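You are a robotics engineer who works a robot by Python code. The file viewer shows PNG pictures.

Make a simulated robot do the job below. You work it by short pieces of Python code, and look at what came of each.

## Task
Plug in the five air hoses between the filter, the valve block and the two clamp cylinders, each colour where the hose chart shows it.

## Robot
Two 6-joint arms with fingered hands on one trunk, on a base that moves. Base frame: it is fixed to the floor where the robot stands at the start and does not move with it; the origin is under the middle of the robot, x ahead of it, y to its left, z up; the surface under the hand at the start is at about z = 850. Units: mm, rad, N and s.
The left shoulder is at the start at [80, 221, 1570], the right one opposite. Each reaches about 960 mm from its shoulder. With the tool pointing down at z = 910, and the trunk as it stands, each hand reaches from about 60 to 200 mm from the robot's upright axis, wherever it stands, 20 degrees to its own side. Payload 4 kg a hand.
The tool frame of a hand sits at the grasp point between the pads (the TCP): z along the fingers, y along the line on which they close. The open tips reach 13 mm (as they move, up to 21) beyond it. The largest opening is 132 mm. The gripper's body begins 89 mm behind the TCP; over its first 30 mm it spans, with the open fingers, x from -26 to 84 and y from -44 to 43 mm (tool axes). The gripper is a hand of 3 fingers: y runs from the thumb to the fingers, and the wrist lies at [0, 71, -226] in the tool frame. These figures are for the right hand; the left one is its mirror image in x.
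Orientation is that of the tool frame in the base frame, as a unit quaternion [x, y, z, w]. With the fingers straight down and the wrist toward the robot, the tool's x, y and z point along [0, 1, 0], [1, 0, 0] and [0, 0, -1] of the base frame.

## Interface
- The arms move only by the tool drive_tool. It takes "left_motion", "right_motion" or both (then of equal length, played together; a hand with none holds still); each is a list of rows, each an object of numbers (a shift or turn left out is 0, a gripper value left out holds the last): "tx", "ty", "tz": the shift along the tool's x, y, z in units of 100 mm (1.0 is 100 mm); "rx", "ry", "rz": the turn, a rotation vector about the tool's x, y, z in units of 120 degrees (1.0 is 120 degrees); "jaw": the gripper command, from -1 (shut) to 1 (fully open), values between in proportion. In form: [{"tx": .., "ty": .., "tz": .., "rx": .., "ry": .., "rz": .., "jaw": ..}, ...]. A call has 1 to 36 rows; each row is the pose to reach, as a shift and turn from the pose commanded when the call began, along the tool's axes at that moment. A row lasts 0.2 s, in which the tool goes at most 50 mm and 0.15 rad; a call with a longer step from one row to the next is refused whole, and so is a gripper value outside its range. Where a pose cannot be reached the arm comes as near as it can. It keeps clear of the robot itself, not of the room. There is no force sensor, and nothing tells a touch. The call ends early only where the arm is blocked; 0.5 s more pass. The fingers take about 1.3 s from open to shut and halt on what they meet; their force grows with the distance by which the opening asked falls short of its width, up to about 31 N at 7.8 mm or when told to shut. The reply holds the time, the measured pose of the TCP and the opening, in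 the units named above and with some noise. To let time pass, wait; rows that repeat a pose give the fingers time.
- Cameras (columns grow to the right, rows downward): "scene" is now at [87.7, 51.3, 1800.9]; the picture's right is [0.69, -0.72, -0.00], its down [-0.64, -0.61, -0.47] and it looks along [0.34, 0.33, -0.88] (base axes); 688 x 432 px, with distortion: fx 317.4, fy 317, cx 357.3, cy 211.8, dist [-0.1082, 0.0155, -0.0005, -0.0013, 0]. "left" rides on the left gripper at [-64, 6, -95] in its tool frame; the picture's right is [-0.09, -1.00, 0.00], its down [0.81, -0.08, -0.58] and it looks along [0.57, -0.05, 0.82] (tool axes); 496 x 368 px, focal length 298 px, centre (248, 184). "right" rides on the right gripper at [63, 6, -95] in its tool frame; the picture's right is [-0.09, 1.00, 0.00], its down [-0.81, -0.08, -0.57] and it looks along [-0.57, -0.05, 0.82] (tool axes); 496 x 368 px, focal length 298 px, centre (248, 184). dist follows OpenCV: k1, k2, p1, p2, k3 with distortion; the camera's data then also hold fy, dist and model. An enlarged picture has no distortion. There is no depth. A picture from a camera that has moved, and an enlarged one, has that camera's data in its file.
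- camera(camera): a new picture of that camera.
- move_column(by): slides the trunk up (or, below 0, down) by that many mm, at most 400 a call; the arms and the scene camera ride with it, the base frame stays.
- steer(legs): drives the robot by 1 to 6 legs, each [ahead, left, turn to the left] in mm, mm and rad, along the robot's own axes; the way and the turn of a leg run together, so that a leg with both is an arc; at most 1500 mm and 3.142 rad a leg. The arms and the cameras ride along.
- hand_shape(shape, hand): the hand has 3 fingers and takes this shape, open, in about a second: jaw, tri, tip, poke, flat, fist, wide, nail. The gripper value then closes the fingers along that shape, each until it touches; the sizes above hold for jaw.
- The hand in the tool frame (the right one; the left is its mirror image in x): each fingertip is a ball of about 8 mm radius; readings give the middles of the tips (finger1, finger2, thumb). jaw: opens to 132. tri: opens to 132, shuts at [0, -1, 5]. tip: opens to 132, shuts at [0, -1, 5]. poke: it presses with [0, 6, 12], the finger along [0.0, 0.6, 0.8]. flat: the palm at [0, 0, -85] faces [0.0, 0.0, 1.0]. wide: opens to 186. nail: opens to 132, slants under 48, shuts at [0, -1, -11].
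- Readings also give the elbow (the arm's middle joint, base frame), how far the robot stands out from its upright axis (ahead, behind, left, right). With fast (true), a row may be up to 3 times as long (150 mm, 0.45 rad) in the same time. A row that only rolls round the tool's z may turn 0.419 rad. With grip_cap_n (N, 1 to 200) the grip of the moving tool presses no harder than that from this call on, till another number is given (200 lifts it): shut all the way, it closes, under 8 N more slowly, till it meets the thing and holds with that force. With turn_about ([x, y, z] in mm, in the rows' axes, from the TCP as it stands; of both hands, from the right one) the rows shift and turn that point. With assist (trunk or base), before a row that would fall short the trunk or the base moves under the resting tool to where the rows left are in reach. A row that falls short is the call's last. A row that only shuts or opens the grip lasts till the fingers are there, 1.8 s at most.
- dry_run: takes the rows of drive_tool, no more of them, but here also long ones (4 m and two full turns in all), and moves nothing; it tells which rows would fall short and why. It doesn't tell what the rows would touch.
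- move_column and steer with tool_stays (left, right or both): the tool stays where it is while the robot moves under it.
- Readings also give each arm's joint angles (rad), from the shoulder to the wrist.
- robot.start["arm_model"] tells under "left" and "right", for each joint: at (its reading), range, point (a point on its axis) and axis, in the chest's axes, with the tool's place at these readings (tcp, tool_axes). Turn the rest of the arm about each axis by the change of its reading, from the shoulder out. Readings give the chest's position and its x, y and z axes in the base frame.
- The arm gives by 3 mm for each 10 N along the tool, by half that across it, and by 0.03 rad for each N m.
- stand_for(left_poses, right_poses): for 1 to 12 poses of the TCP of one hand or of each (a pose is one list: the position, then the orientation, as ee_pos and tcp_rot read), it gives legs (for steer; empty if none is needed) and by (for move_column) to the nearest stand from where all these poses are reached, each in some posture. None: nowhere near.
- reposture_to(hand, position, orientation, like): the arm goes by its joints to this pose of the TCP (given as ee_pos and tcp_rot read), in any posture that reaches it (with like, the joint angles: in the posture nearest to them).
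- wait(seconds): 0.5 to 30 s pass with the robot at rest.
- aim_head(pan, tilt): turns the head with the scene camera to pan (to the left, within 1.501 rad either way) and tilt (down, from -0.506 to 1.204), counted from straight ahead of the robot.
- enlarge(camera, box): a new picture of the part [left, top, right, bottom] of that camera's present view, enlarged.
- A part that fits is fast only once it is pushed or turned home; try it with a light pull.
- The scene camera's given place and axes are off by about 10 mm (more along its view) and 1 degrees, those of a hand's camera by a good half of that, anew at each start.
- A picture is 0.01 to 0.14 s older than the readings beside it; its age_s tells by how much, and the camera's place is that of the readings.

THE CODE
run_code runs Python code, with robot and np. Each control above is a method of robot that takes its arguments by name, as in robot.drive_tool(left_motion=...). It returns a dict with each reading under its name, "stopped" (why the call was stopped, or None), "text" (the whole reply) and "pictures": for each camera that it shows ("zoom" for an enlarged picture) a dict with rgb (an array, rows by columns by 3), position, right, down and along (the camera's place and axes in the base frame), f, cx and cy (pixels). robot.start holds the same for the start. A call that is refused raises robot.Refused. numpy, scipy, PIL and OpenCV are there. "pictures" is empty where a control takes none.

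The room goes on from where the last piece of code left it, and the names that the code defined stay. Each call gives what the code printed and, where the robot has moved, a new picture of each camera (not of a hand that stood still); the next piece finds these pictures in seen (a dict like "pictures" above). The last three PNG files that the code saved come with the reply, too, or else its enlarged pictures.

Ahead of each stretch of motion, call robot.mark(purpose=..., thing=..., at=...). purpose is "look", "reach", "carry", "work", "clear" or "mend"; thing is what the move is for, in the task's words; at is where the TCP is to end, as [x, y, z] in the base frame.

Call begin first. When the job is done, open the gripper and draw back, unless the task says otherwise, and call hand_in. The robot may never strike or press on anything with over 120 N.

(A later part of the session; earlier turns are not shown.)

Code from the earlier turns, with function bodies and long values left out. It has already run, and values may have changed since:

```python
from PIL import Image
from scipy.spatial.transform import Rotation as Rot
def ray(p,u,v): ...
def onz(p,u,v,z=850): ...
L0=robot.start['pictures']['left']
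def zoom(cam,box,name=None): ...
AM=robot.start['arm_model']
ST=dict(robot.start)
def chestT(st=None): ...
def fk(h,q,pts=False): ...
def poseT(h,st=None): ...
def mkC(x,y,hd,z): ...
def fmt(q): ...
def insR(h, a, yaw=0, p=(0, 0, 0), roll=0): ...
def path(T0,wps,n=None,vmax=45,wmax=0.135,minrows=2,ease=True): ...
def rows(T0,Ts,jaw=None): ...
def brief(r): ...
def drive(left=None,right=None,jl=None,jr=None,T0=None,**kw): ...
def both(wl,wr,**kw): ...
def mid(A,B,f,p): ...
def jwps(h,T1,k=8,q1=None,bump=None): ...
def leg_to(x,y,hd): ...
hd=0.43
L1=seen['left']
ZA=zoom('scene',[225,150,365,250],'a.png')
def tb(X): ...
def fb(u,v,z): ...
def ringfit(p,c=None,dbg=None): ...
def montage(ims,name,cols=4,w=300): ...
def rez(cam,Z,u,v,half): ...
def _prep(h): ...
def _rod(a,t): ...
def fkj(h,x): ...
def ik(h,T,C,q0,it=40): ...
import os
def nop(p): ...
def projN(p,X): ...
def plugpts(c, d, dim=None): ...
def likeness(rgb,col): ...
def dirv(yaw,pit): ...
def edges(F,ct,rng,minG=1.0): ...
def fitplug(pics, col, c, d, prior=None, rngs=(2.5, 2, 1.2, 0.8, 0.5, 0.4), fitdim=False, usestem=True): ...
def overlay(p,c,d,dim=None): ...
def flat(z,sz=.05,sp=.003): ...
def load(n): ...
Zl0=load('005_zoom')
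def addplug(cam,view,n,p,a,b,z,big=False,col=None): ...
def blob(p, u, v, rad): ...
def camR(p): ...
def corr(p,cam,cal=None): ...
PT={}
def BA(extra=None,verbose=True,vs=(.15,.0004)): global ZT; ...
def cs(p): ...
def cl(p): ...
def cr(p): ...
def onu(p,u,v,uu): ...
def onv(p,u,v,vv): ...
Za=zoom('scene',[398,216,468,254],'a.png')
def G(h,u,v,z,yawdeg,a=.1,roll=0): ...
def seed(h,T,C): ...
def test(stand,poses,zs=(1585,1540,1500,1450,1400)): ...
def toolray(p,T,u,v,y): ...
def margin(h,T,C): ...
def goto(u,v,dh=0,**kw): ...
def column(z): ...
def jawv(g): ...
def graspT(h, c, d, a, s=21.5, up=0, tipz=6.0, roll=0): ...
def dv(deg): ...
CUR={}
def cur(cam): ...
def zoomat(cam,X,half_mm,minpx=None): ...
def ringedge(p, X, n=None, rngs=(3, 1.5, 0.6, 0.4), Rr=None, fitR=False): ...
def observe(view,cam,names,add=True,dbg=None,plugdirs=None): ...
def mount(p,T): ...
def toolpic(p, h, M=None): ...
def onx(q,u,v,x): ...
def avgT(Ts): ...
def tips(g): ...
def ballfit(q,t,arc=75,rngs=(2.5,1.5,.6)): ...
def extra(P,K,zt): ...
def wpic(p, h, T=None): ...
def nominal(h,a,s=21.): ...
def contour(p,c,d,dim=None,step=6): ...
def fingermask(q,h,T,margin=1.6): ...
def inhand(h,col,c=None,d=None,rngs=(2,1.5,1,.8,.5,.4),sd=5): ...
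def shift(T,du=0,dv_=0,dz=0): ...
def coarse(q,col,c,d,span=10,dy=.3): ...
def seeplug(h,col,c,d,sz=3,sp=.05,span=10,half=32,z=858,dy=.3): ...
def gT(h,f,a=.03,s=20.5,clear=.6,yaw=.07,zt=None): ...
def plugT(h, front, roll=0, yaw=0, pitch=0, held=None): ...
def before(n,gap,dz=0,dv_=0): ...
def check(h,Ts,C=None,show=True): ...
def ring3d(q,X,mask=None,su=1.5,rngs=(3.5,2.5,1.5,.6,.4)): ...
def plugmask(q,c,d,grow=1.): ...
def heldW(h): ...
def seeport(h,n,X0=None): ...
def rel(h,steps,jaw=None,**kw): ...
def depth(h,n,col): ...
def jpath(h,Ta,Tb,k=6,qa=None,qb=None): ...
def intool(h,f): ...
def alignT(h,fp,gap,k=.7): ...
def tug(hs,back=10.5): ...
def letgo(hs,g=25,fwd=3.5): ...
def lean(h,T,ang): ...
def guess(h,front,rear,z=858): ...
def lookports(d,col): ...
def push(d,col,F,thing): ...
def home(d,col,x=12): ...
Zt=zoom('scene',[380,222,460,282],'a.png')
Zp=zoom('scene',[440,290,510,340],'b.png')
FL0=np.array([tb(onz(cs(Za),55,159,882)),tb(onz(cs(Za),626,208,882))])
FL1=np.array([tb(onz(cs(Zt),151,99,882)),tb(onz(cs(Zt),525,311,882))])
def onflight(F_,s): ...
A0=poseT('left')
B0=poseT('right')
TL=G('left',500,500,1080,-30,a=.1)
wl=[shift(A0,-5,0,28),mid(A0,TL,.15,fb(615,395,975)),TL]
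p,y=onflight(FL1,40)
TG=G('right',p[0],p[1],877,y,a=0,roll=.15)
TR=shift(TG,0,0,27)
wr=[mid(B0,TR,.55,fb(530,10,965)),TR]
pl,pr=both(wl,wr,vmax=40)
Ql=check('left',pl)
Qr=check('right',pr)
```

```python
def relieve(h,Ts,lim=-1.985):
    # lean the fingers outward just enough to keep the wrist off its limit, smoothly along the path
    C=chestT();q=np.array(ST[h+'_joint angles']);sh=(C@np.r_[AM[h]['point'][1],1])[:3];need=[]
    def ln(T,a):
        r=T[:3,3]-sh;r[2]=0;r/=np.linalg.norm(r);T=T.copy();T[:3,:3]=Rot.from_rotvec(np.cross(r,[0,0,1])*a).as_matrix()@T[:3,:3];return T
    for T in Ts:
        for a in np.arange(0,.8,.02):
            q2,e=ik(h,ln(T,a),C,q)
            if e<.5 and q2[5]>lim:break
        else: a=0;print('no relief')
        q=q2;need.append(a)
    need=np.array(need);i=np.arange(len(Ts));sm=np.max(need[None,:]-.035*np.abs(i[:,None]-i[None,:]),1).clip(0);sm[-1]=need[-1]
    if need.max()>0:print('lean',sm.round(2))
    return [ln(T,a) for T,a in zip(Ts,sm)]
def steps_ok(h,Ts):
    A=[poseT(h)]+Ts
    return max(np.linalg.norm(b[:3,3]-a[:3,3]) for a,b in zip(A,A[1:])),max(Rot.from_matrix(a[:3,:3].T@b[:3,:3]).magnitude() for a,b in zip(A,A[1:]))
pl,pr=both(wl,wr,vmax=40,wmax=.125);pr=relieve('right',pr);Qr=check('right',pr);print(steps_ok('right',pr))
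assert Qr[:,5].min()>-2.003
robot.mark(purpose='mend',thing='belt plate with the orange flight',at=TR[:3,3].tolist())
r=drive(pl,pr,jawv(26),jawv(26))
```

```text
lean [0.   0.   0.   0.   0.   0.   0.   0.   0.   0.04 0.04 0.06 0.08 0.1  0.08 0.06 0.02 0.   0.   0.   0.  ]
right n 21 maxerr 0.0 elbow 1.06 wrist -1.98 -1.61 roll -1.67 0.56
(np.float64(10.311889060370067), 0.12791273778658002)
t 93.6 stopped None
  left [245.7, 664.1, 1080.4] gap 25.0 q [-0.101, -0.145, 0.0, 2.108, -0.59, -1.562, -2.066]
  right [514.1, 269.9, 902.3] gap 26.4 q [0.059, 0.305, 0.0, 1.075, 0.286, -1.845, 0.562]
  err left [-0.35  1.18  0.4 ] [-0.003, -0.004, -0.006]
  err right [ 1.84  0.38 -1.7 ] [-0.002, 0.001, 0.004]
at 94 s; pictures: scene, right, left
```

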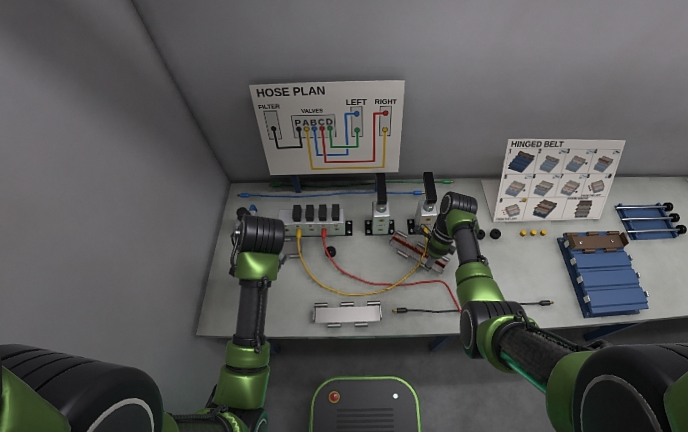

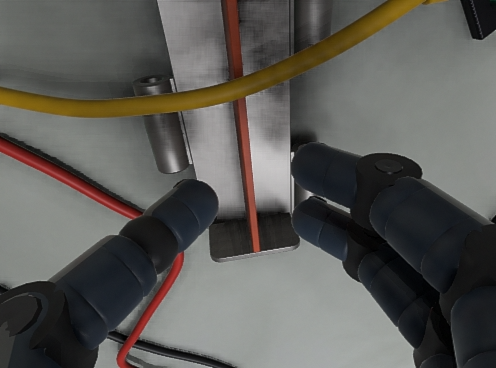

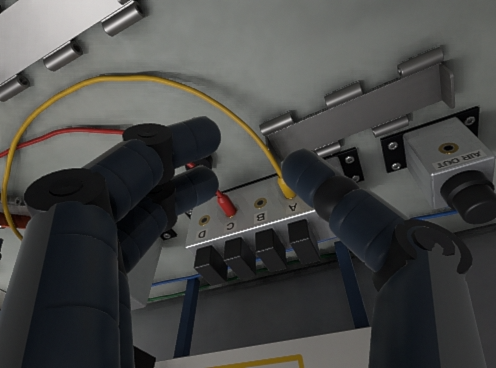

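```python
q=wpic(cur('right'),'right');a_=tb(onz(q,256,248,882));b_=tb(onz(q,230,5,882));print(a_,b_,FL1[1])
d_=(b_-a_)/np.linalg.norm(b_-a_);p=a_+d_*38;y=np.degrees(np.arctan2(-d_[1],-d_[0]));print(p,y)
TG=G('right',p[0],p[1],878,y,a=0,roll=.15)
p0,y0=onflight(FL0,38);TE=G('right',p0[0],p0[1],878.5,y0,a=0,roll=.15)
pr=path(poseT('right'),[TG],n=3)
robot.mark(purpose='mend',thing='belt plate with the orange flight',at=TE[:3,3].tolist())
r=drive(right=pr+[TG],jr=[jawv(22),jawv(18),jawv(16),-1],grip_cap_n=15)
print(ST['right_fingertips'])
```

```text
[556.73  -3.29 882.  ] [614.18  78.42 882.  ] [555.04  -1.32 882.  ]
[578.59  27.8  882.  ] -125.11120270507526
t 96.6 stopped None
  left [245.4, 664.2, 1080.5] gap 25.0 q [-0.101, -0.145, 0.0, 2.11, -0.59, -1.562, -2.066]
  right [512.6, 265.8, 877.2] gap 0.7 q [0.068, 0.33, 0.0, 0.962, 0.274, -1.763, 0.527]
  err right [-1.73 -0.66 -0.8 ] [-0.001, -0.0, -0.001]
[[12.5, 7.0, 4.4], [-12.2, 6.4, 4.5], [-0.3, -8.5, 3.2]]
at 97 s; pictures: scene, right
```

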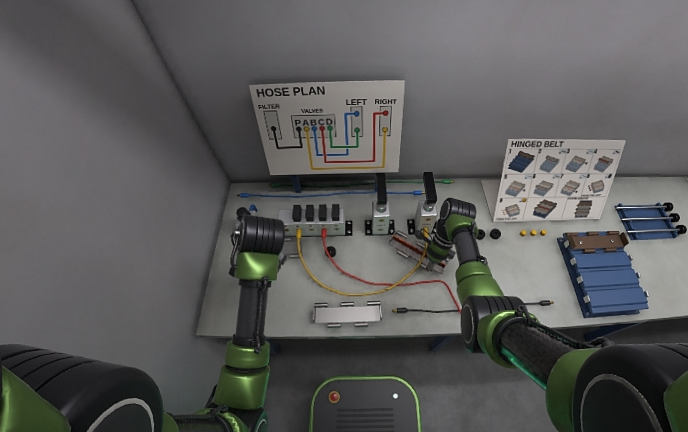

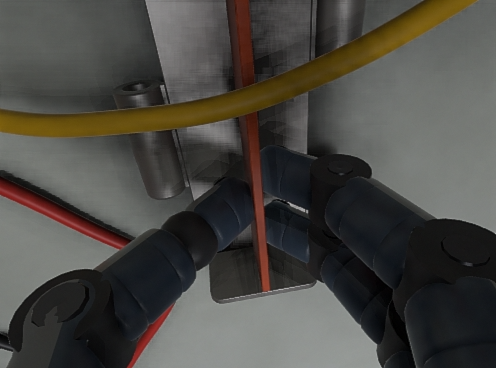

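```python
TE=G('right',p0[0],p0[1],877.5,y0,a=0,roll=.15)
pr=path(poseT('right'),[TE],n=9);Q=check('right',pr)
r=drive(right=pr)
q=wpic(cur('right'),'right');print(tb(onz(q,266,290,882)),tb(onz(q,237,5,882)),FL0)
```

```text
right n 9 maxerr 0.0 elbow 0.59 wrist -1.76 -1.69 roll -0.03 0.48
t 98.9 stopped None
  left [245.5, 663.9, 1080.5] gap 25.0 q [-0.101, -0.147, 0.0, 2.112, -0.59, -1.562, -2.066]
  right [573.4, 222.7, 878.5] gap 0.6 q [0.155, 0.539, 0.0, 0.627, -0.016, -1.716, -0.031]
  err right [1.77 0.07 1.  ] [0.005, 0.002, 0.002]
[610.02 -77.73 882.  ] [621.75  22.6  882.  ] [[631.63 118.67 882.  ]
 [607.71 -73.64 882.  ]]
at 99 s; pictures: scene, right
```

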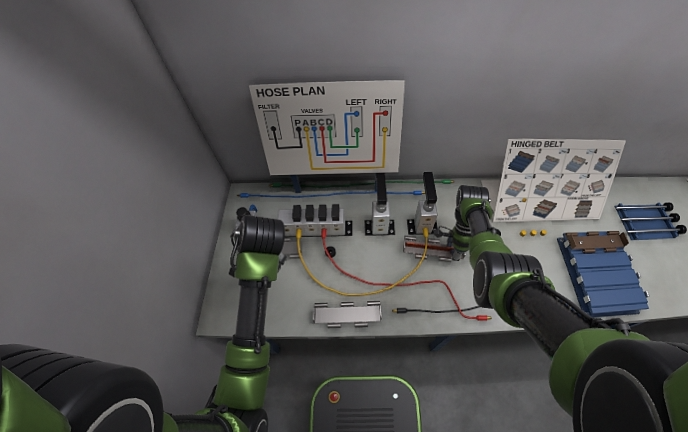

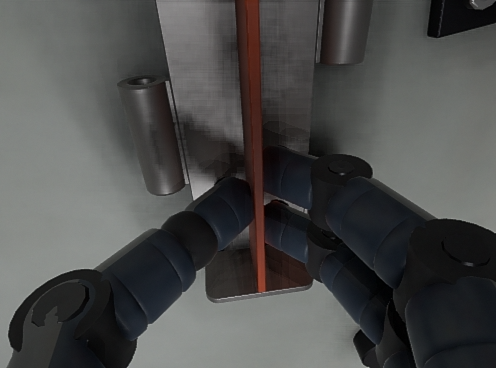

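```python
f2=seeplug('scene','r',*guess('scene',(487,317.5),(477,317)),sz=.05,sp=.003,half=40)
B0=poseT('right');TR=lean('right',shift(gT('right',f2,a=.04,s=21,clear=1.5),0,0,20),.08)
B1=B0.copy();B1[:3,3]+=-B0[:3,2]*30
pr=[B0]+path(B0,[B1,lean('right',shift(mid(B0,TR,.5,(B0[:3,3]+TR[:3,3])/2),0,0,32),.08),TR],vmax=38);pr=relieve('right',pr);Q=check('right',pr)
robot.mark(purpose='mend',thing='red hose',at=TR[:3,3].tolist())
r=drive(right=pr,jr=[jawv(16)]+[jawv(22)]*3+[jawv(26)]*(len(pr)-4),grip_cap_n=200)
f2=seeplug('right','r',f2['c'],f2['d'],span=5);intool('right',f2);Image.fromarray(f2['im']).save('a.png')
```

```text
scene r at [ 389.61 -108.58  857.99] yaw -93.3 pitch -0.2 inl 0.67
lean [0.   0.   0.   0.   0.   0.02 0.04 0.02 0.   0.  ]
right n 10 maxerr 0.0 elbow 0.57 wrist -1.98 -1.69 roll -0.39 -0.03
t 102.7 stopped None
  left [245.3, 664.0, 1080.5] gap 25.0 q [-0.101, -0.143, 0.0, 2.107, -0.59, -1.562, -2.066]
  right [390.9, 83.7, 884.2] gap 27.3 q [0.363, -0.098, 0.0, 1.506, -0.269, -1.969, -0.4]
  err right [-0.51  0.37 -0.82] [-0.002, -0.0, 0.001]
right r at [ 391.27 -108.71  857.25] yaw -93.7 pitch 0.3 inl 0.99
right front [-20.75  -1.47  27.78] yaw -0.078 axis [-0.78 27.53] [ 0.16 27.19] [ 1.1  26.86] tips over table: by plug 19.8 tip z 868.96
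at 103 s; pictures: scene, right, a.png
```

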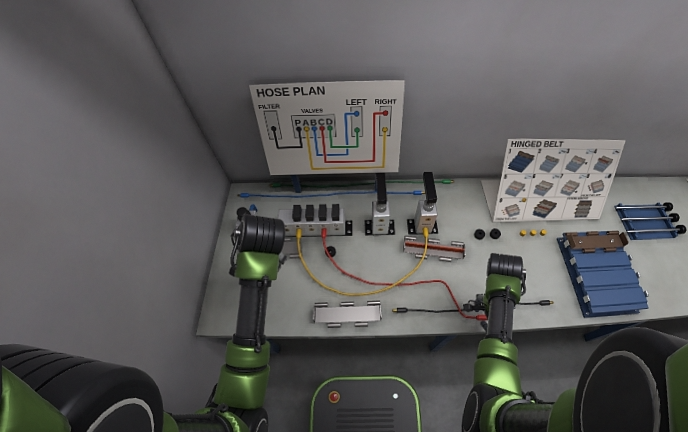

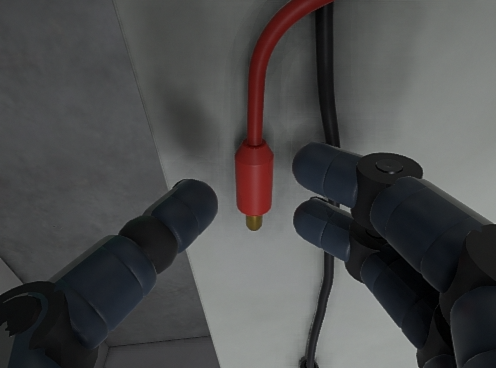

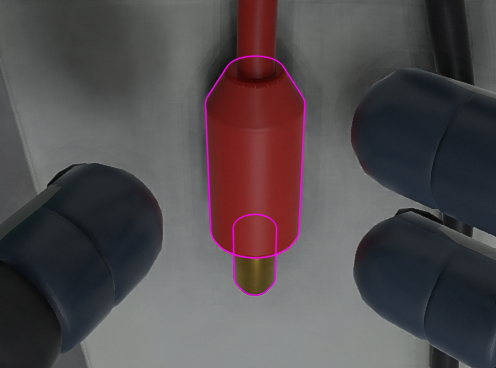

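```python
def descend(h,f,col,clear=1.5,gap=23,a=.04,ln=-.012,n=3):
    T=lean(h,gT(h,f,a=a,s=21,clear=clear),ln)
    p=path(poseT(h),[T],n=n);Q=check(h,p)
    drive(**{h:p},jl=jawv(gap),jr=jawv(gap))
    f=seeplug(h,col,f['c'],f['d'],span=2.5);intool(h,f);Image.fromarray(f['im']).save('a.png');return f
robot.mark(purpose='mend',thing='red hose',at=gT('right',f2)[:3,3].tolist())
f2=descend('right',f2,'r')
```

```text
right n 3 maxerr 0.0 elbow 1.32 wrist -1.98 -1.97 roll -0.38 -0.36
t 103.9 stopped None
  left [245.6, 664.4, 1080.8] gap 25.0 q [-0.101, -0.143, 0.0, 2.107, -0.59, -1.562, -2.066]
  right [391.6, 83.9, 865.7] gap 22.8 q [0.339, -0.014, 0.0, 1.337, -0.281, -1.977, -0.356]
  err right [-1.51 -0.06  1.42] [-0.001, -0.005, -0.001]
right r at [ 389.35 -108.12  859.62] yaw -93.6 pitch 0.4 inl 0.99
right front [-20.83  -1.64   7.05] yaw -0.069 axis [-1.03  6.7 ] [-0.2   6.24] [0.63 5.77] tips over table: by plug 0.45 tip z 851.94
at 104 s; pictures: scene, right, a.png
```

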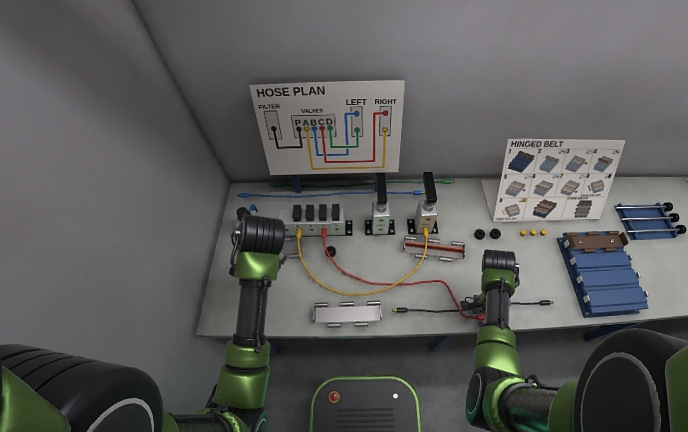

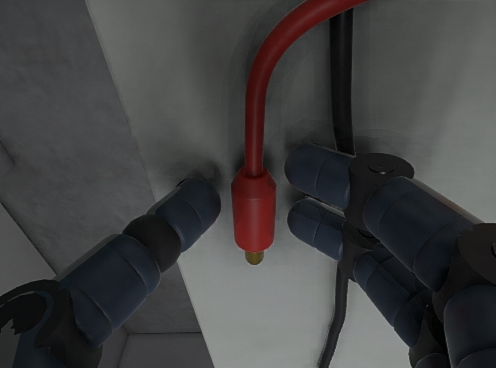

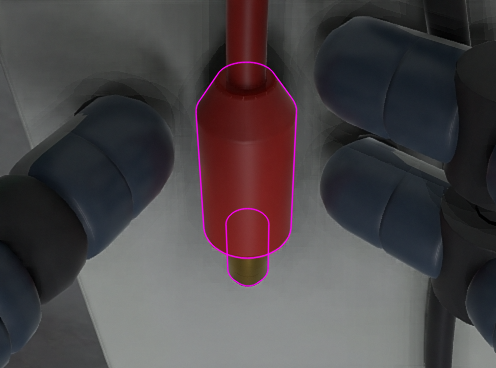

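```python
def close(h,col,dz=0,dy=0):
    T=shift(poseT(h),0,0,dz);T[:3,3]+=T[:3,1]*dy
    drive(**{h:[T]*4},jl=[None,None,-1,-1],jr=[None,None,-1,-1]);print(ST[h+'_fingertips'])
    Image.fromarray(inhand(h,col)).save('a.png')
close('right','r',1.3,-.4)
```

```text
t 105.7 stopped None
  left [245.9, 664.4, 1080.7] gap 25.0 q [-0.101, -0.143, 0.0, 2.107, -0.59, -1.562, -2.066]
  right [391.9, 82.9, 865.3] gap 9.8 q [0.34, -0.017, 0.0, 1.344, -0.283, -1.981, -0.358]
  err right [ 0.66 -0.83 -1.7 ] [0.0, 0.0, 0.0]
[[12.2, 11.0, 4.8], [-12.2, 12.0, 4.7], [-0.3, -13.2, 3.3]]
right front [-20.39  -1.58   7.28] pitch a 0.048 yaw -0.096 axis at front finger/thumb/rear [-0.77  6.88] [0.38 6.3 ] [1.54 5.71] inl 0.96 46
at 106 s; pictures: scene, right, a.png
```

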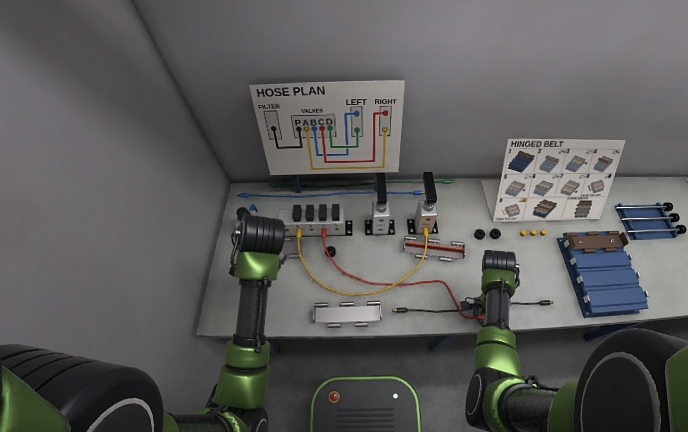

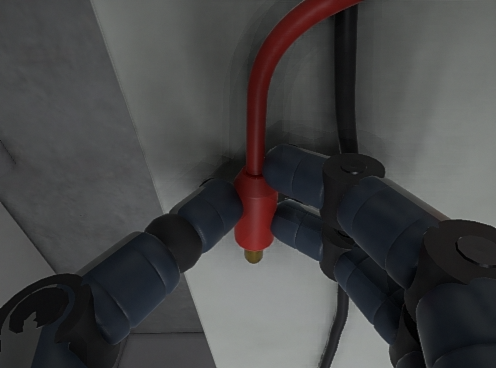

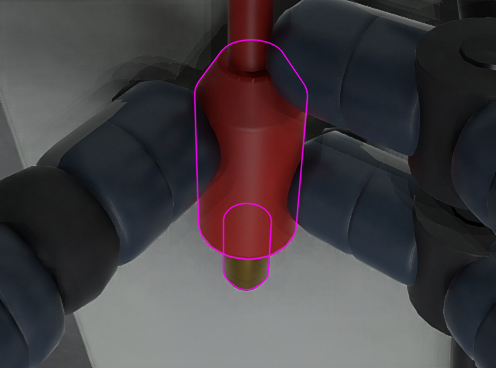

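```python
B0=poseT('right');TR=plugT('right',before('Ru',11,2))
B1=shift(B0,0,0,4)
wr=[mid(B0,TR,.12,fb(405,-85,900)),mid(B0,TR,.4,fb(465,-55,955)),mid(B0,TR,.8,fb(555,20,972))]
pr=relieve('right',[B1]+path(B1,wr,vmax=30,wmax=.11));Q=check('right',pr)
robot.mark(purpose='carry',thing='red hose',at=TR[:3,3].tolist())
r=drive(right=pr);print(ST['right_fingertips'])
Image.fromarray(inhand('right','r')).save('a.png')
```

```text
lean [0.02 0.04 0.06 0.08 0.1  0.12 0.1  0.08 0.04 0.01 0.   0.   0.   0.   0.  ]
right n 15 maxerr 0.0 elbow 1.37 wrist -1.98 -1.79 roll -1.3 -0.35
t 109.2 stopped None
  left [245.6, 664.6, 1080.7] gap 25.0 q [-0.101, -0.145, 0.0, 2.108, -0.59, -1.562, -2.066]
  right [495.5, 249.7, 973.3] gap 9.5 q [-0.12, 0.138, 0.0, 1.485, -0.688, -1.799, -1.302]
  err right [-0.64  0.16  1.3 ] [-0.001, 0.003, -0.0]
[[12.5, 11.6, 6.1], [-11.6, 13.1, 5.9], [0.9, -12.0, 3.2]]
right front [-21.02  -0.98   8.55] pitch a 0.056 yaw -0.106 axis at front finger/thumb/rear [-0.02  8.04] [1.26 7.37] [2.55 6.69] inl 0.87 46
at 109 s; pictures: scene, right, a.png
```

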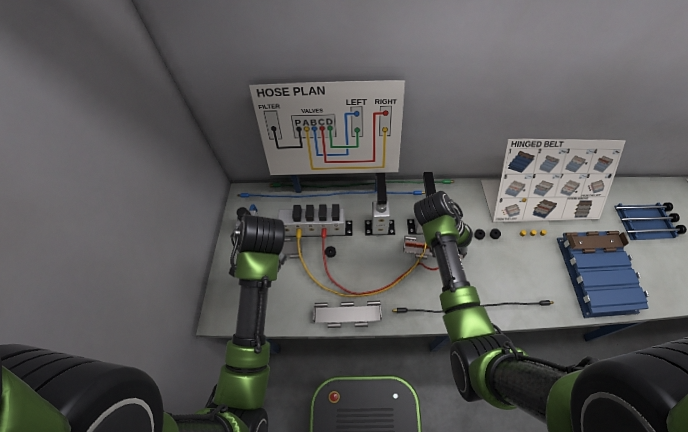

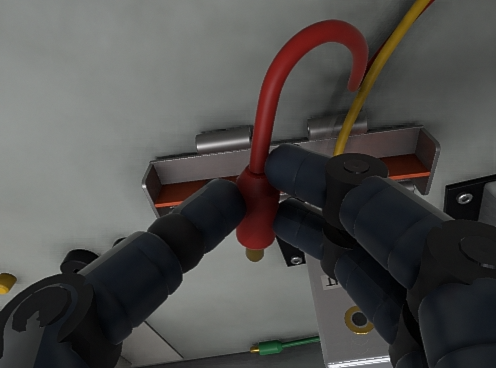

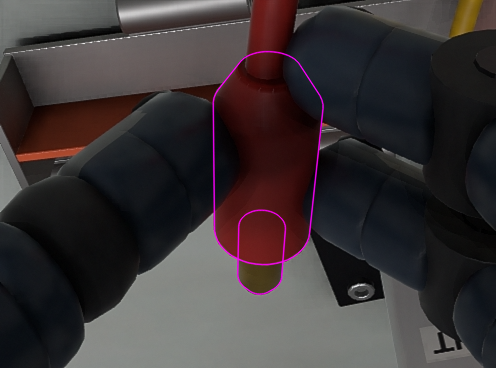

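```python
B0=poseT('right');TR=plugT('right',before('Ru',10,1))
pr=path(B0,[mid(B0,TR,.85,fb(612,44,963)),TR],vmax=28,wmax=.1);Q=check('right',pr)
r=drive(right=pr);print(ST['right_fingertips'])
F=lookports({'right':'Ru'},'r')
```

```text
right n 6 maxerr 0.0 elbow 1.15 wrist -1.77 -1.5 roll -1.45 -1.32
t 110.9 stopped None
  left [246.0, 664.9, 1080.5] gap 25.0 q [-0.101, -0.145, 0.0, 2.11, -0.59, -1.562, -2.066]
  right [564.3, 313.2, 958.9] gap 9.1 q [-0.157, 0.325, 0.0, 1.189, -0.709, -1.511, -1.461]
  err right [2.12 2.47 0.44] [0.001, -0.001, -0.002]
[[12.5, 11.6, 6.1], [-11.6, 13.1, 5.9], [0.9, -12.0, 3.2]]
right front [-21.39  -0.95   9.14] pitch a 0.059 yaw -0.104 axis at front finger/thumb/rear [0.02 8.59] [1.28 7.88] [2.53 7.16] inl 0.95 40
right Ru port [687.05  50.19 950.45] vs map [0.87 0.85 0.36] inl 0.85 72 | port - tip [ 7.51 -0.67 -0.49] plug yaw,pitch 0.004 -0.002
at 111 s; pictures: scene, right, a.png
```

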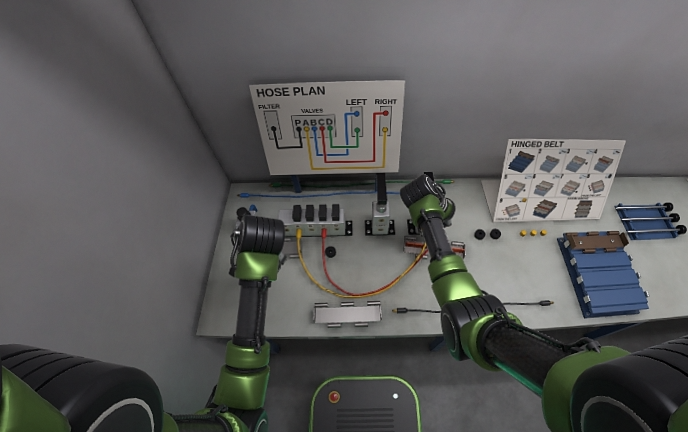

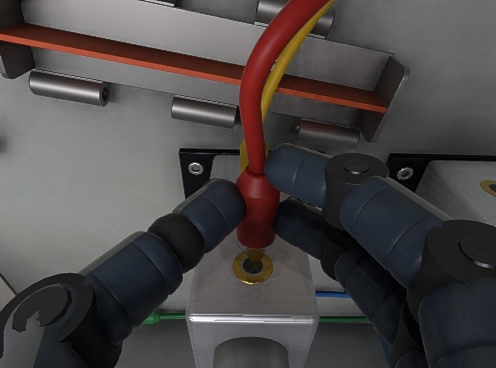

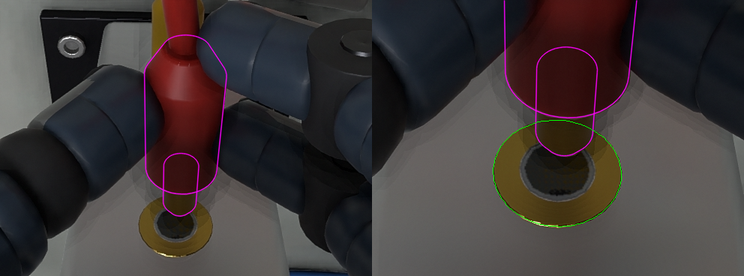

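```python
push({'right':'Ru'},'r',F,'red hose')
```

```text
t 112.2 stopped None
  left [246.0, 664.9, 1080.4] gap 25.0 q [-0.101, -0.143, 0.0, 2.107, -0.59, -1.562, -2.066]
  right [578.2, 316.8, 957.3] gap 9.7 q [-0.15, 0.382, 0.0, 1.1, -0.71, -1.485, -1.447]
  err right [-2.29 -3.09 -1.11] [-0.001, 0.002, 0.0]
right Ru gap 6.8 port-front [6.51 0.1  0.28] slip [-0.11  0.37  0.36] inl 1.0 0.85 55
[[[12.5, 11.6, 6.1], [-11.6, 13.1, 5.9], [-0.7, -11.3, 2.2]]]
at 112 s; pictures: scene, right, a.png
```

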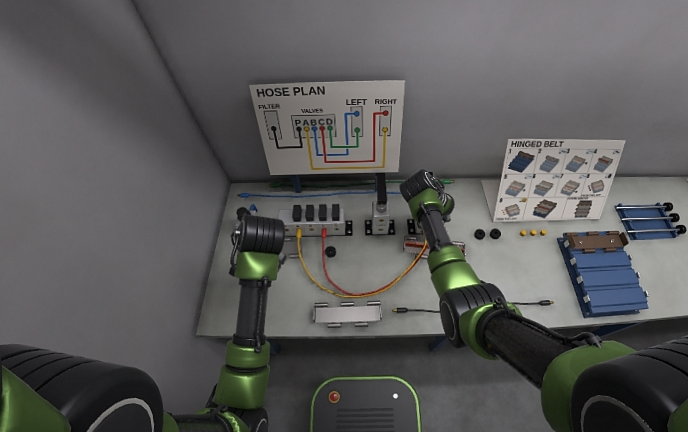

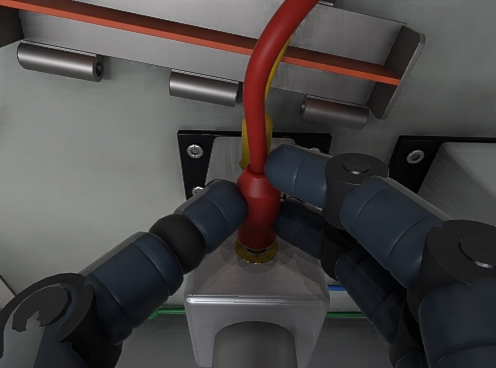

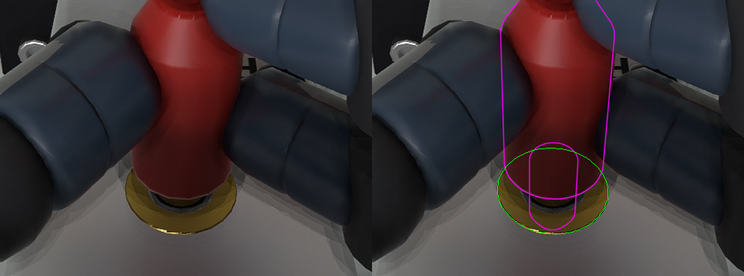

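```python
home({'right':'Ru'},'r',11.5)
```

```text
t 113.6 stopped None
  left [245.4, 664.6, 1080.7] gap 25.0 q [-0.099, -0.141, 0.0, 2.103, -0.59, -1.56, -2.066]
  right [585.6, 319.8, 957.8] gap 10.4 q [-0.148, 0.417, 0.0, 1.042, -0.71, -1.471, -1.438]
  err right [-3.05 -1.79  0.5 ] [0.0, 0.006, -0.0]
right Ru gap 0.84 port-front [-1.09 -0.03  1.81] slip [-0.    0.52  0.28] inl 0.93 1.0 21
[[[12.5, 11.6, 6.1], [-11.6, 13.1, 5.9], [0.3, -9.5, 1.9]]] [  51.12  264.03 1586.8 ]
at 114 s; pictures: scene, right, a.png
```

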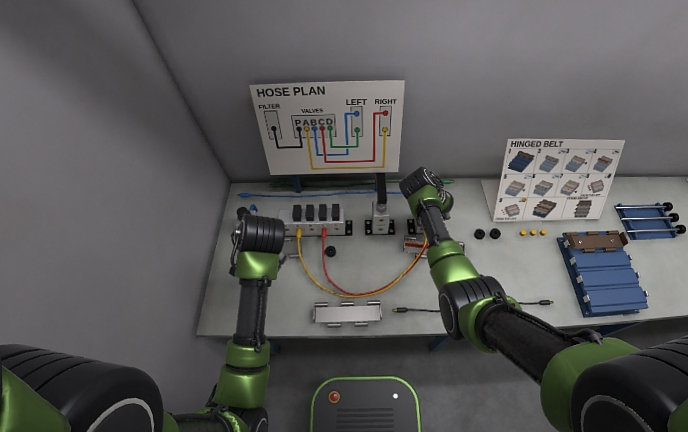

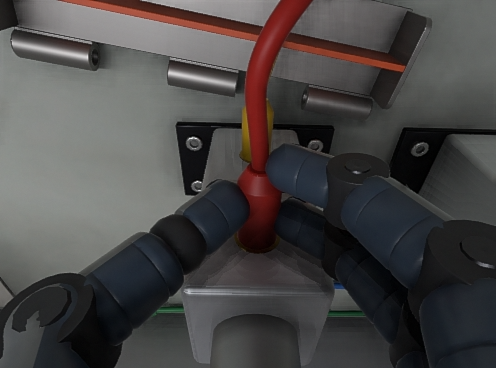

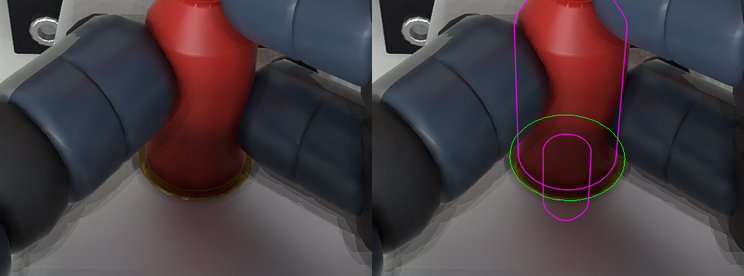

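```python
mv=tug(['right'])
if mv['right']>-2.5:
    robot.mark(purpose='clear',thing='red hose',at=poseT('right')[:3,3].tolist())
    letgo(['right'])
z=zoom('scene',[365,160,475,215],'b.png')
```

```text
t 114.5 stopped None
  left [247.2, 664.4, 1079.3] gap 25.0 q [-0.101, -0.145, 0.0, 2.11, -0.59, -1.562, -2.066]
  right [584.7, 318.9, 957.9] gap 10.3 q [-0.152, 0.387, 0.0, 1.096, -0.712, -1.48, -1.44]
  err right [8.64 3.48 0.1 ] [0.002, -0.014, 0.002]
tool moved {'right': -1.2} chest 5.6
t 115.6 stopped None
  left [244.7, 663.9, 1080.3] gap 25.0 q [-0.101, -0.145, 0.0, 2.108, -0.59, -1.562, -2.066]
  right [583.0, 320.4, 957.7] gap 27.2 q [-0.152, 0.394, 0.0, 1.082, -0.71, -1.478, -1.44]
  err right [-4.88  0.04 -0.2 ] [-0.003, 0.003, -0.002]
at 116 s; pictures: scene, right, a.png, b.png
```

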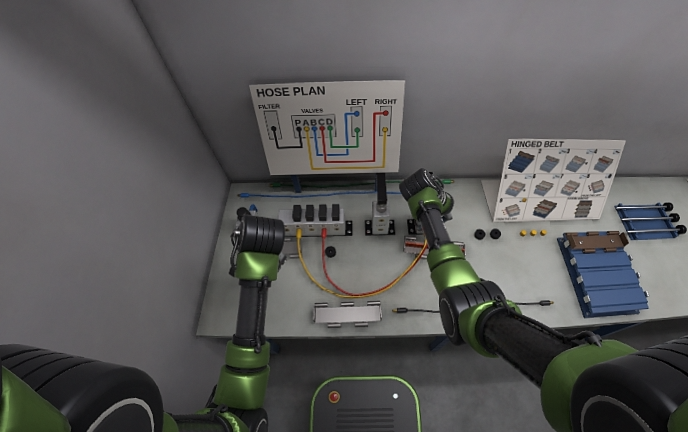

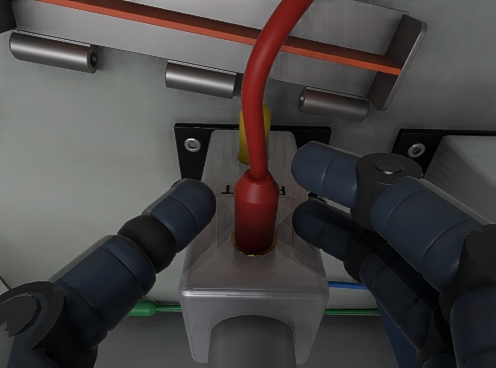

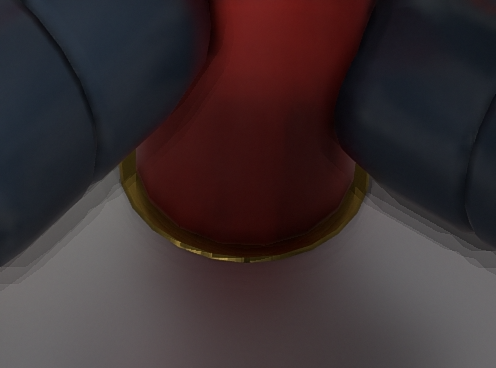

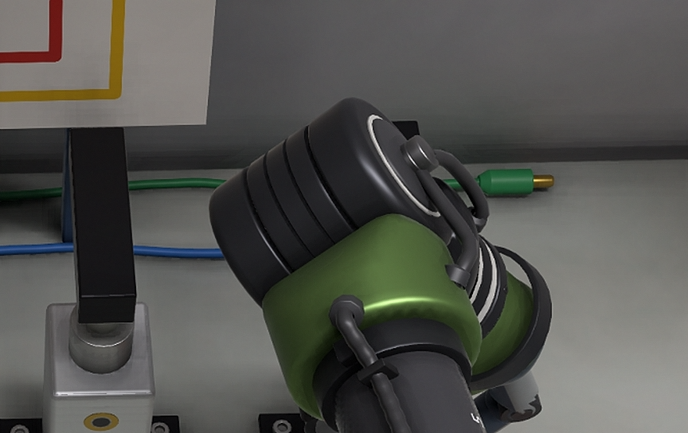

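```python
q=toolpic(L0,'left')
print('open thumb outer edge',[onx(q,*px,0).round().tolist() for px in((452,170),(459,195),(470,225),(481,240))],'mid joint',onx(q,470,257,-10))
print('leg',tb(onz(cs(Zl0 if False else ZA),350,132,850)),tb(onz(cs(ZA),371,132,850)),'L0 leg',[tb(onz(cl(L0),*px,850)).round().tolist() for px in((286,291),(300,293),(300,303))])
def arm_pts(h,q,C):
    F_,P=fk(h,q,True);return [C[:3,:3]@P[i]+C[:3,3] for i in(1,3,5)]
def segdist(a,b,c,d):
    t=np.linspace(0,1,30)[:,None];A=a+(b-a)*t;B=c+(d-c)*t;return np.linalg.norm(A[:,None]-B[None],axis=2).min()
clamp=(fb(695,49,1032),fb(817,49,1032))
for st in((110,-60),(110,-20),(130,-40)):
  for zc in(1450,1400,1350):
    g=fb(st[0],st[1],0);C=mkC(g[0],g[1],hd,zc);s=''
    for T in(G('left',848,-62,865,-90,a=.02),G('left',810,-62,865,-90,a=.02),G('left',868,-62,865,-108,a=.04),G('left',868,-62,900,-108,a=.04)):
        q,e=ik('left',T,C,seed('left',T,C),it=100);sh,el,wr_=arm_pts('left',q,C);s+=' | el%.2f w%.2f r%.2f e%.0f cl%.0f'%(q[3],q[5],q[6],e,segdist(el,wr_,*clamp))
    print(st,zc,s)
```

```text
open thumb outer edge [[0.0, -95.0, 14.0], [0.0, -86.0, -6.0], [0.0, -79.0, -24.0], [0.0, -78.0, -32.0]] mid joint [-10.   -57.75 -48.9 ]
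leg [877.15 508.44 850.  ] [876.6  489.39 850.  ] L0 leg [[893.0, 186.0, 850.0], [870.0, 185.0, 850.0], [875.0, 206.0, 850.0]]
(110, -60) 1450  | el0.32 w-0.58 r-2.55 e21 cl121 | el0.74 w-0.77 r-2.60 e0 cl114 | el0.49 w-0.61 r-3.00 e110 cl101 | el0.14 w-0.48 r-3.00 e58 cl125
(110, -60) 1400  | el0.66 w-0.81 r-2.65 e0 cl109 | el0.96 w-0.94 r-2.67 e0 cl106 | el0.37 w-0.62 r-3.00 e56 cl100 | el0.64 w-0.81 r-3.00 e51 cl122
(110, -60) 1350  | el0.87 w-0.98 r-2.71 e0 cl96 | el1.11 w-1.09 r-2.72 e0 cl99 | el0.71 w-0.87 r-3.00 e50 cl86 | el0.84 w-0.98 r-3.00 e47 cl105
(110, -20) 1450  | el0.25 w-0.57 r-2.46 e37 cl121 | el0.57 w-0.72 r-2.48 e0 cl114 | el0.53 w-0.65 r-3.00 e43 cl103 | el0.24 w-0.54 r-3.00 e40 cl126
(110, -20) 1400  | el0.44 w-0.73 r-2.52 e0 cl114 | el0.84 w-0.91 r-2.58 e0 cl105 | el0.47 w-0.67 r-3.00 e34 cl98 | el0.45 w-0.71 r-3.00 e26 cl123
(110, -20) 1350  | el0.74 w-0.94 r-2.62 e0 cl96 | el1.01 w-1.06 r-2.64 e0 cl97 | el0.56 w-0.79 r-3.00 e26 cl90 | el0.72 w-0.92 r-3.00 e26 cl108
(130, -40) 1450  | el0.43 w-0.64 r-2.50 e0 cl119 | el0.83 w-0.82 r-2.56 e0 cl110 | el0.03 w-0.31 r-3.00 e43 cl129 | el0.50 w-0.66 r-3.00 e35 cl124
(130, -40) 1400  | el0.77 w-0.87 r-2.62 e0 cl102 | el1.03 w-0.98 r-2.63 e0 cl102 | el0.61 w-0.74 r-3.00 e35 cl96 | el0.78 w-0.87 r-3.00 e33 cl115
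(130, -40) 1350  | el0.95 w-1.03 r-2.68 e0 cl90 | el1.17 w-1.12 r-2.68 e0 cl95 | el0.83 w-0.92 r-3.00 e33 cl78 | el0.94 w-1.02 r-3.00 e32 cl97
at 116 s; pictures: none, as the robot has not moved
```

```python
A0=poseT('left');B0=poseT('right')
TL=G('left',570,440,1310,-70,a=.1,roll=-.1);TR=G('right',430,-165,1230,0,a=.35)
wr=[shift(B0,-8,0,26),mid(B0,TR,.2,fb(605,10,1040)),TR]
pl,pr=both([TL],wr,vmax=42);Ql=check('left',pl);Qr=check('right',pr)
assert min(Ql[:,5].min(),Qr[:,5].min())>-2.003
robot.mark(purpose='reach',thing='green hose',at=fb(848,-60,865).tolist())
r=drive(pl,pr,list(np.linspace(jawv(30),1,len(pl))),jawv(26))
goto(120,-20);r=column(1385)
```

```text
left n 12 maxerr 14.0 elbow 2.12 wrist -2.01 -1.58 roll -2.8 -2.12
right n 12 maxerr 0.0 elbow 1.17 wrist -1.75 -1.53 roll -2.22 -1.48
Traceback (most recent call last):
  File "code94", line 6, in <module>
    assert min(Ql[:,5].min(),Qr[:,5].min())>-2.003
           ^^^^^^^^^^^^^^^^^^^^^^^^^^^^^^^^^^^^^^^
AssertionError
at 116 s; pictures: none, as the robot has not moved
```

```python
TL=G('left',570,440,1310,-70,a=.15,roll=.25);print(tb(TL[:3,2]))
pl,pr=both([TL],wr,vmax=42);Ql=check('left',pl);Qr=check('right',pr)
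assert min(Ql[:,5].min(),Qr[:,5].min())>-2.003
robot.mark(purpose='reach',thing='green hose',at=fb(848,-60,865).tolist())
r=drive(pl,pr,list(np.linspace(jawv(30),1,len(pl))),jawv(26))
goto(120,-20);r=column(1385)
print(tb(ST['left_ee_pos']),tb(ST['right_ee_pos']))
```

```text
[ 0.28 -0.06 -0.96]
left n 12 maxerr 0.0 elbow 2.12 wrist -1.71 -1.57 roll -2.78 -2.11
right n 12 maxerr 0.0 elbow 1.17 wrist -1.75 -1.53 roll -2.22 -1.48
t 118.6 stopped None
  left [335.5, 637.4, 1309.6] gap 132.1 q [-0.173, 0.208, 0.0, 2.431, -0.318, -1.705, -2.779]
  right [458.6, 29.0, 1229.3] gap 27.1 q [0.55, -0.086, 0.0, 2.513, -0.429, -1.745, -2.224]
  err left [ 0.81 -0.16 -0.4 ] [0.003, 0.002, -0.0]
  err right [-1.04 -0.28 -0.7 ] [0.003, -0.001, -0.0]
base [122.62 -24.33] -0.01 None
chest [119.2, 30.2, 1384.3] None
[ 636.72  153.66 1109.4 ] [ 496.62 -451.2  1029.6 ]
at 125 s; pictures: scene, right, left
```

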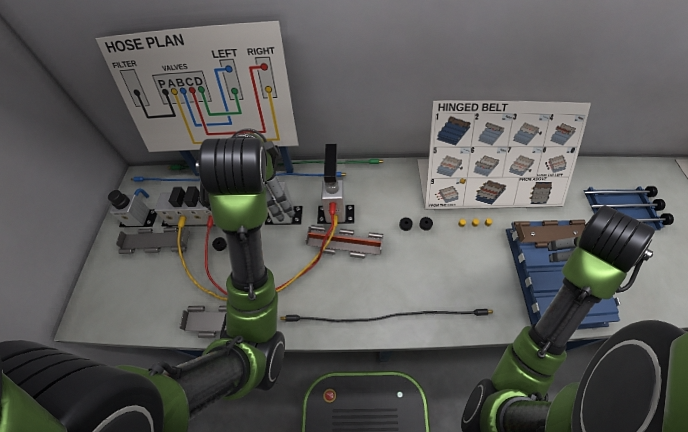

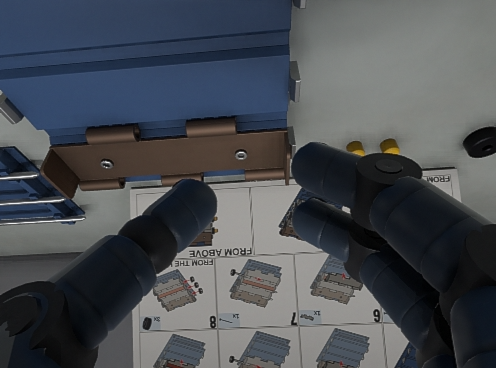

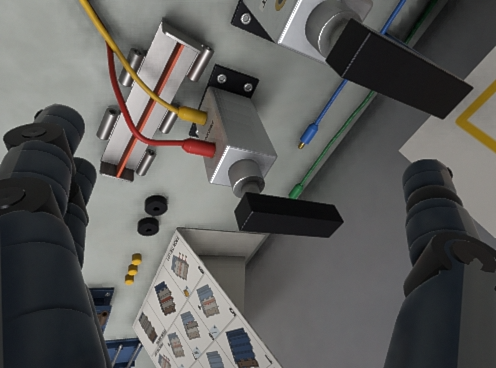

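```python
fg=seeplug('scene','g',PT['pgE2'],dv(-90),sz=.05,sp=.003,half=40)
A0=poseT('left');TL=G('left',842,-60,900,-90,a=.02)
wl=[mid(A0,TL,.4,fb(725,0,1100)),mid(A0,TL,.8,fb(805,-60,1030)),G('left',836,-60,960,-90,a=.02),TL]
pl=path(A0,wl,vmax=40);Q=check('left',pl);C=chestT()
print([round(segdist(*arm_pts('left',q,C)[1:],*clamp)) for q in Q])
robot.mark(purpose='reach',thing='green hose',at=TL[:3,3].tolist())
r=drive(left=pl,jl=1.)
```

```text
scene g at [907.63 -82.22 857.99] yaw -91.0 pitch 0.0 inl 0.6
left n 13 maxerr 0.0 elbow 0.9 wrist -1.71 -1.01 roll -2.76 -2.64
[318, 300, 283, 267, 251, 235, 218, 202, 183, 162, 140, 123, 117]
t 127.9 stopped None
  left [789.0, 296.0, 898.8] gap 132.1 q [-0.414, 0.73, 0.0, 0.941, -0.291, -1.028, -2.651]
  right [640.6, -203.6, 1029.5] gap 27.1 q [0.552, -0.086, 0.0, 2.515, -0.429, -1.747, -2.227]
  err left [-1.36 -0.47 -1.2 ] [-0.001, -0.0, 0.002]
at 128 s; pictures: scene, left, 372_zoom.png
```

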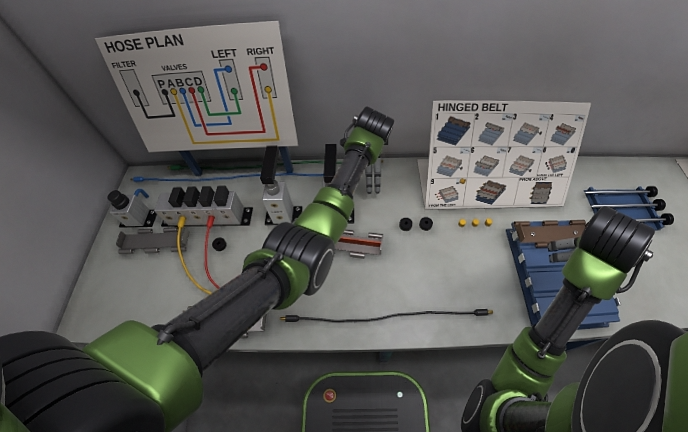

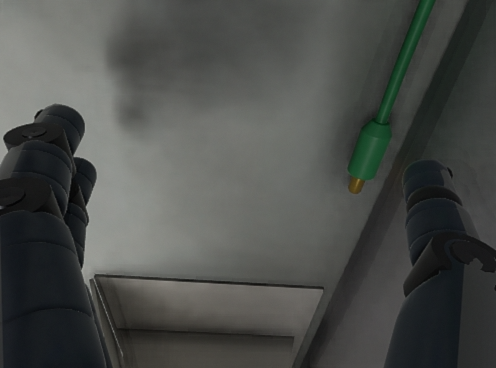

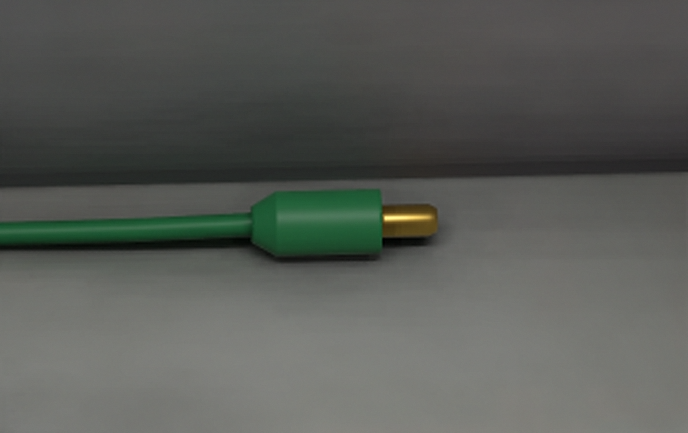

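```python
fg=seeplug('left','g',*guess('left',(361,172),(379,123)),span=5)
q=wpic(CUR['left'],'left');print('edge',[tb(onz(q,*px,850)).round(1).tolist() for px in((470,0),(400,148),(330,300))])
Zk=zoom('scene',[0,20,160,190],'a.png')
Zw=zoom('left',[330,80,480,200],'b.png')
print([f for f in sorted(os.listdir('pics')) if f.endswith('png') and 'zoom' not in f][:14])
Image.fromarray(L1['rgb'][215:368,260:400].astype(np.uint8)).resize((560,612),Image.BICUBIC).save('c.png')
```

```text
left g at [907.21 -83.06 856.82] yaw -90.3 pitch 0.1 inl 0.98
edge [[929.2, 4.3, 850.0], [927.9, -69.1, 850.0], [926.9, -225.3, 850.0]]
['000_left.png', '000_right.png', '000_scene.png', '001_left.png', '001_right.png', '001_scene.png', '012_left.png', '012_right.png', '012_scene.png', '014_left.png', '014_right.png', '014_scene.png', '018_left.png', '018_right.png']
at 128 s; pictures: a.png, b.png, c.png
```

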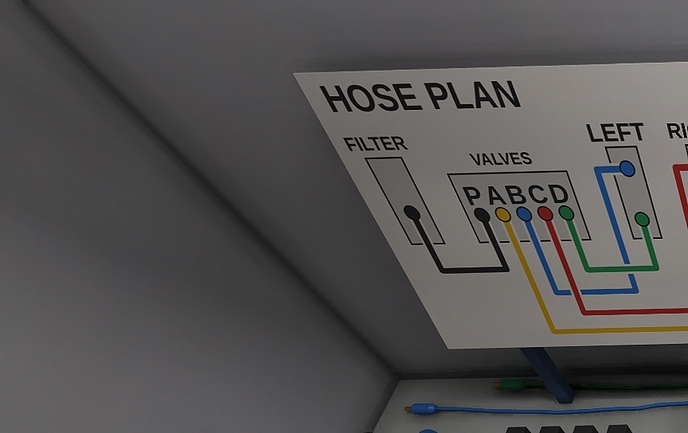

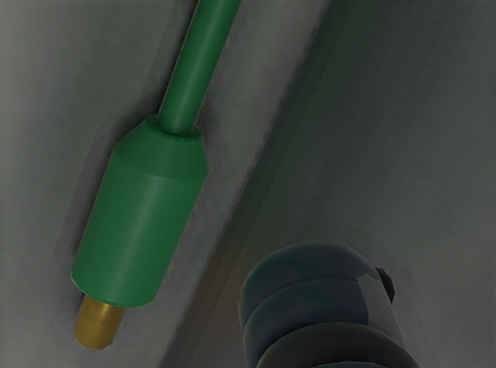

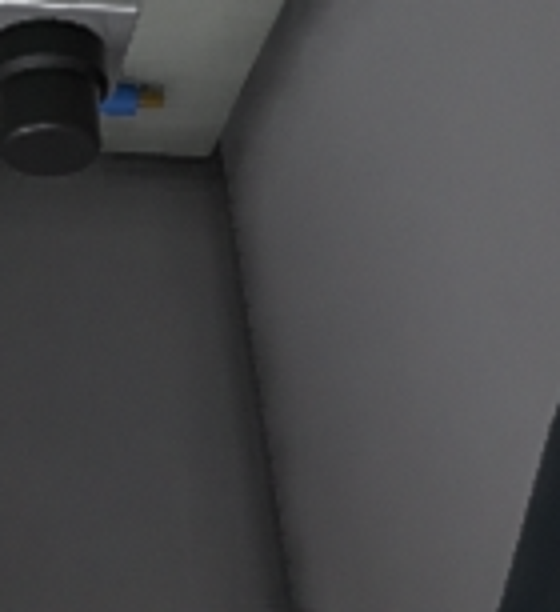

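```python
Z8=load('008_zoom')
ob=[(cs(Zk),(30,8)),(cs(Zk),(200,178)),(cs(Zk),(395,372)),(cl(L1),(260+222/4,215+165/4)),(cl(L1),(260+256/4,215+380/4)),(cl(L1),(260+293/4,215+600/4)),(cs(Z8),(290,25)),(cs(Z8),(345,165)),(cs(ZA),(30,25)),(cs(ZA),(68,88))]
A=[];b=[]
for p,px in ob:
    o,d=ray(p,*px);o=tb(o)[:2];d=tb(d)[:2];n_=np.array([-d[1],d[0]])/np.linalg.norm(d);A.append(n_);b.append(n_@o)
A=np.array(A);b=np.array(b);x=np.linalg.lstsq(A,b,rcond=None)[0];print(x,A@x-b)
print('table corner',tb(onz(cs(Zk),399,380,850)),tb(onz(cl(L1),260+211/4,215+155/4,850)))
```

```text
[942.7  784.32] [ 0.26  0.6   2.24 -0.52 -0.18 -0.83 -2.49 -4.22  1.43  3.67]
table corner [930.11 772.67 850.  ] [928.81 774.94 850.  ]
at 128 s; pictures: none, as the robot has not moved
```

```python
A0=poseT('left');g=lambda u,z,v=-59:G('left',u,v,z,-90,a=.02)
pl=path(A0,[g(849,884),g(849,866)],n=4)+path(g(849,866),[g(807,866)],n=5)+[g(810,876),g(816,884),g(830,886),g(846,886),g(860,885),g(866,884)]
jw=[1.]*9+[jawv(x) for x in(120,95,68,44,30,28)];Q=check('left',pl)
robot.mark(purpose='work',thing='green hose',at=fb(866,-59,884).tolist())
r=drive(left=pl,jl=jw)
```

```text
left n 15 maxerr 0.0 elbow 0.66 wrist -1.04 -0.87 roll -2.64 -2.61
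t 131.4 stopped None
  left [814.1, 308.7, 884.0] gap 30.3 q [-0.398, 0.852, 0.0, 0.67, -0.312, -0.881, -2.615]
  right [640.5, -203.6, 1029.5] gap 27.1 q [0.552, -0.086, 0.0, 2.515, -0.428, -1.747, -2.227]
  err left [2.34 1.32 0.  ] [-0.001, -0.0, 0.002]
at 131 s; pictures: scene, left
```

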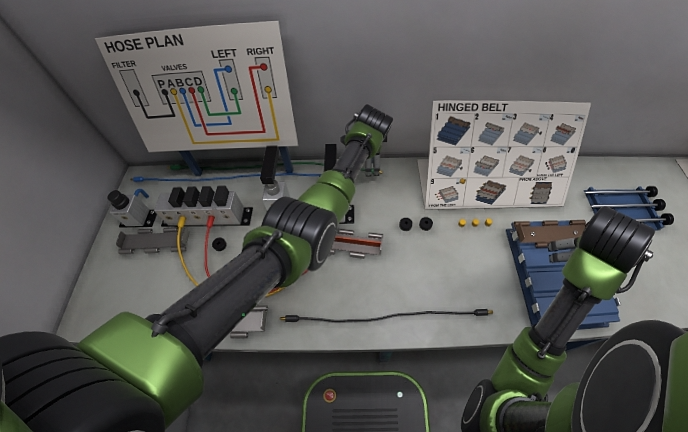

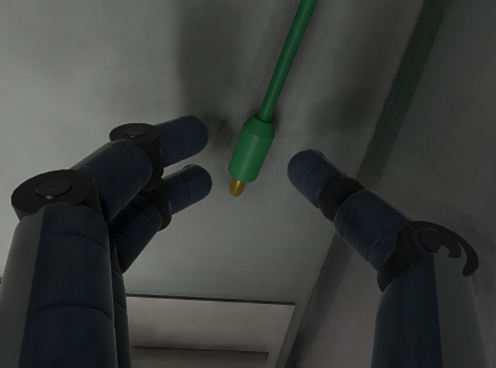

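```python
fg=seeplug('left','g',*guess('left',(240,176),(262,119)),span=5);Image.fromarray(fg['im']).save('a.png')
C=chestT()
for yw in(.07,0,-.05,-.1,-.15):
    T=gT('left',fg,a=.04,s=21,clear=1.5,yaw=yw);q,e=ik('left',T,C,ST['left_joint angles'],it=100);print(yw,q,round(e,1))
```

```text
left g at [865.68 -77.58 857.68] yaw -103.8 pitch 0.4 inl 0.98
0.07 [-0.35  0.88  0.    0.55  0.01 -0.73 -3.  ] 27.6
0 [-0.36  0.88  0.    0.55 -0.07 -0.73 -2.98] 0.0
-0.05 [-0.36  0.88  0.    0.55 -0.12 -0.74 -2.89] 0.0
-0.1 [-0.37  0.88  0.    0.55 -0.17 -0.75 -2.81] 0.0
-0.15 [-0.37  0.88  0.    0.54 -0.22 -0.75 -2.73] 0.0
at 131 s; pictures: a.png
```

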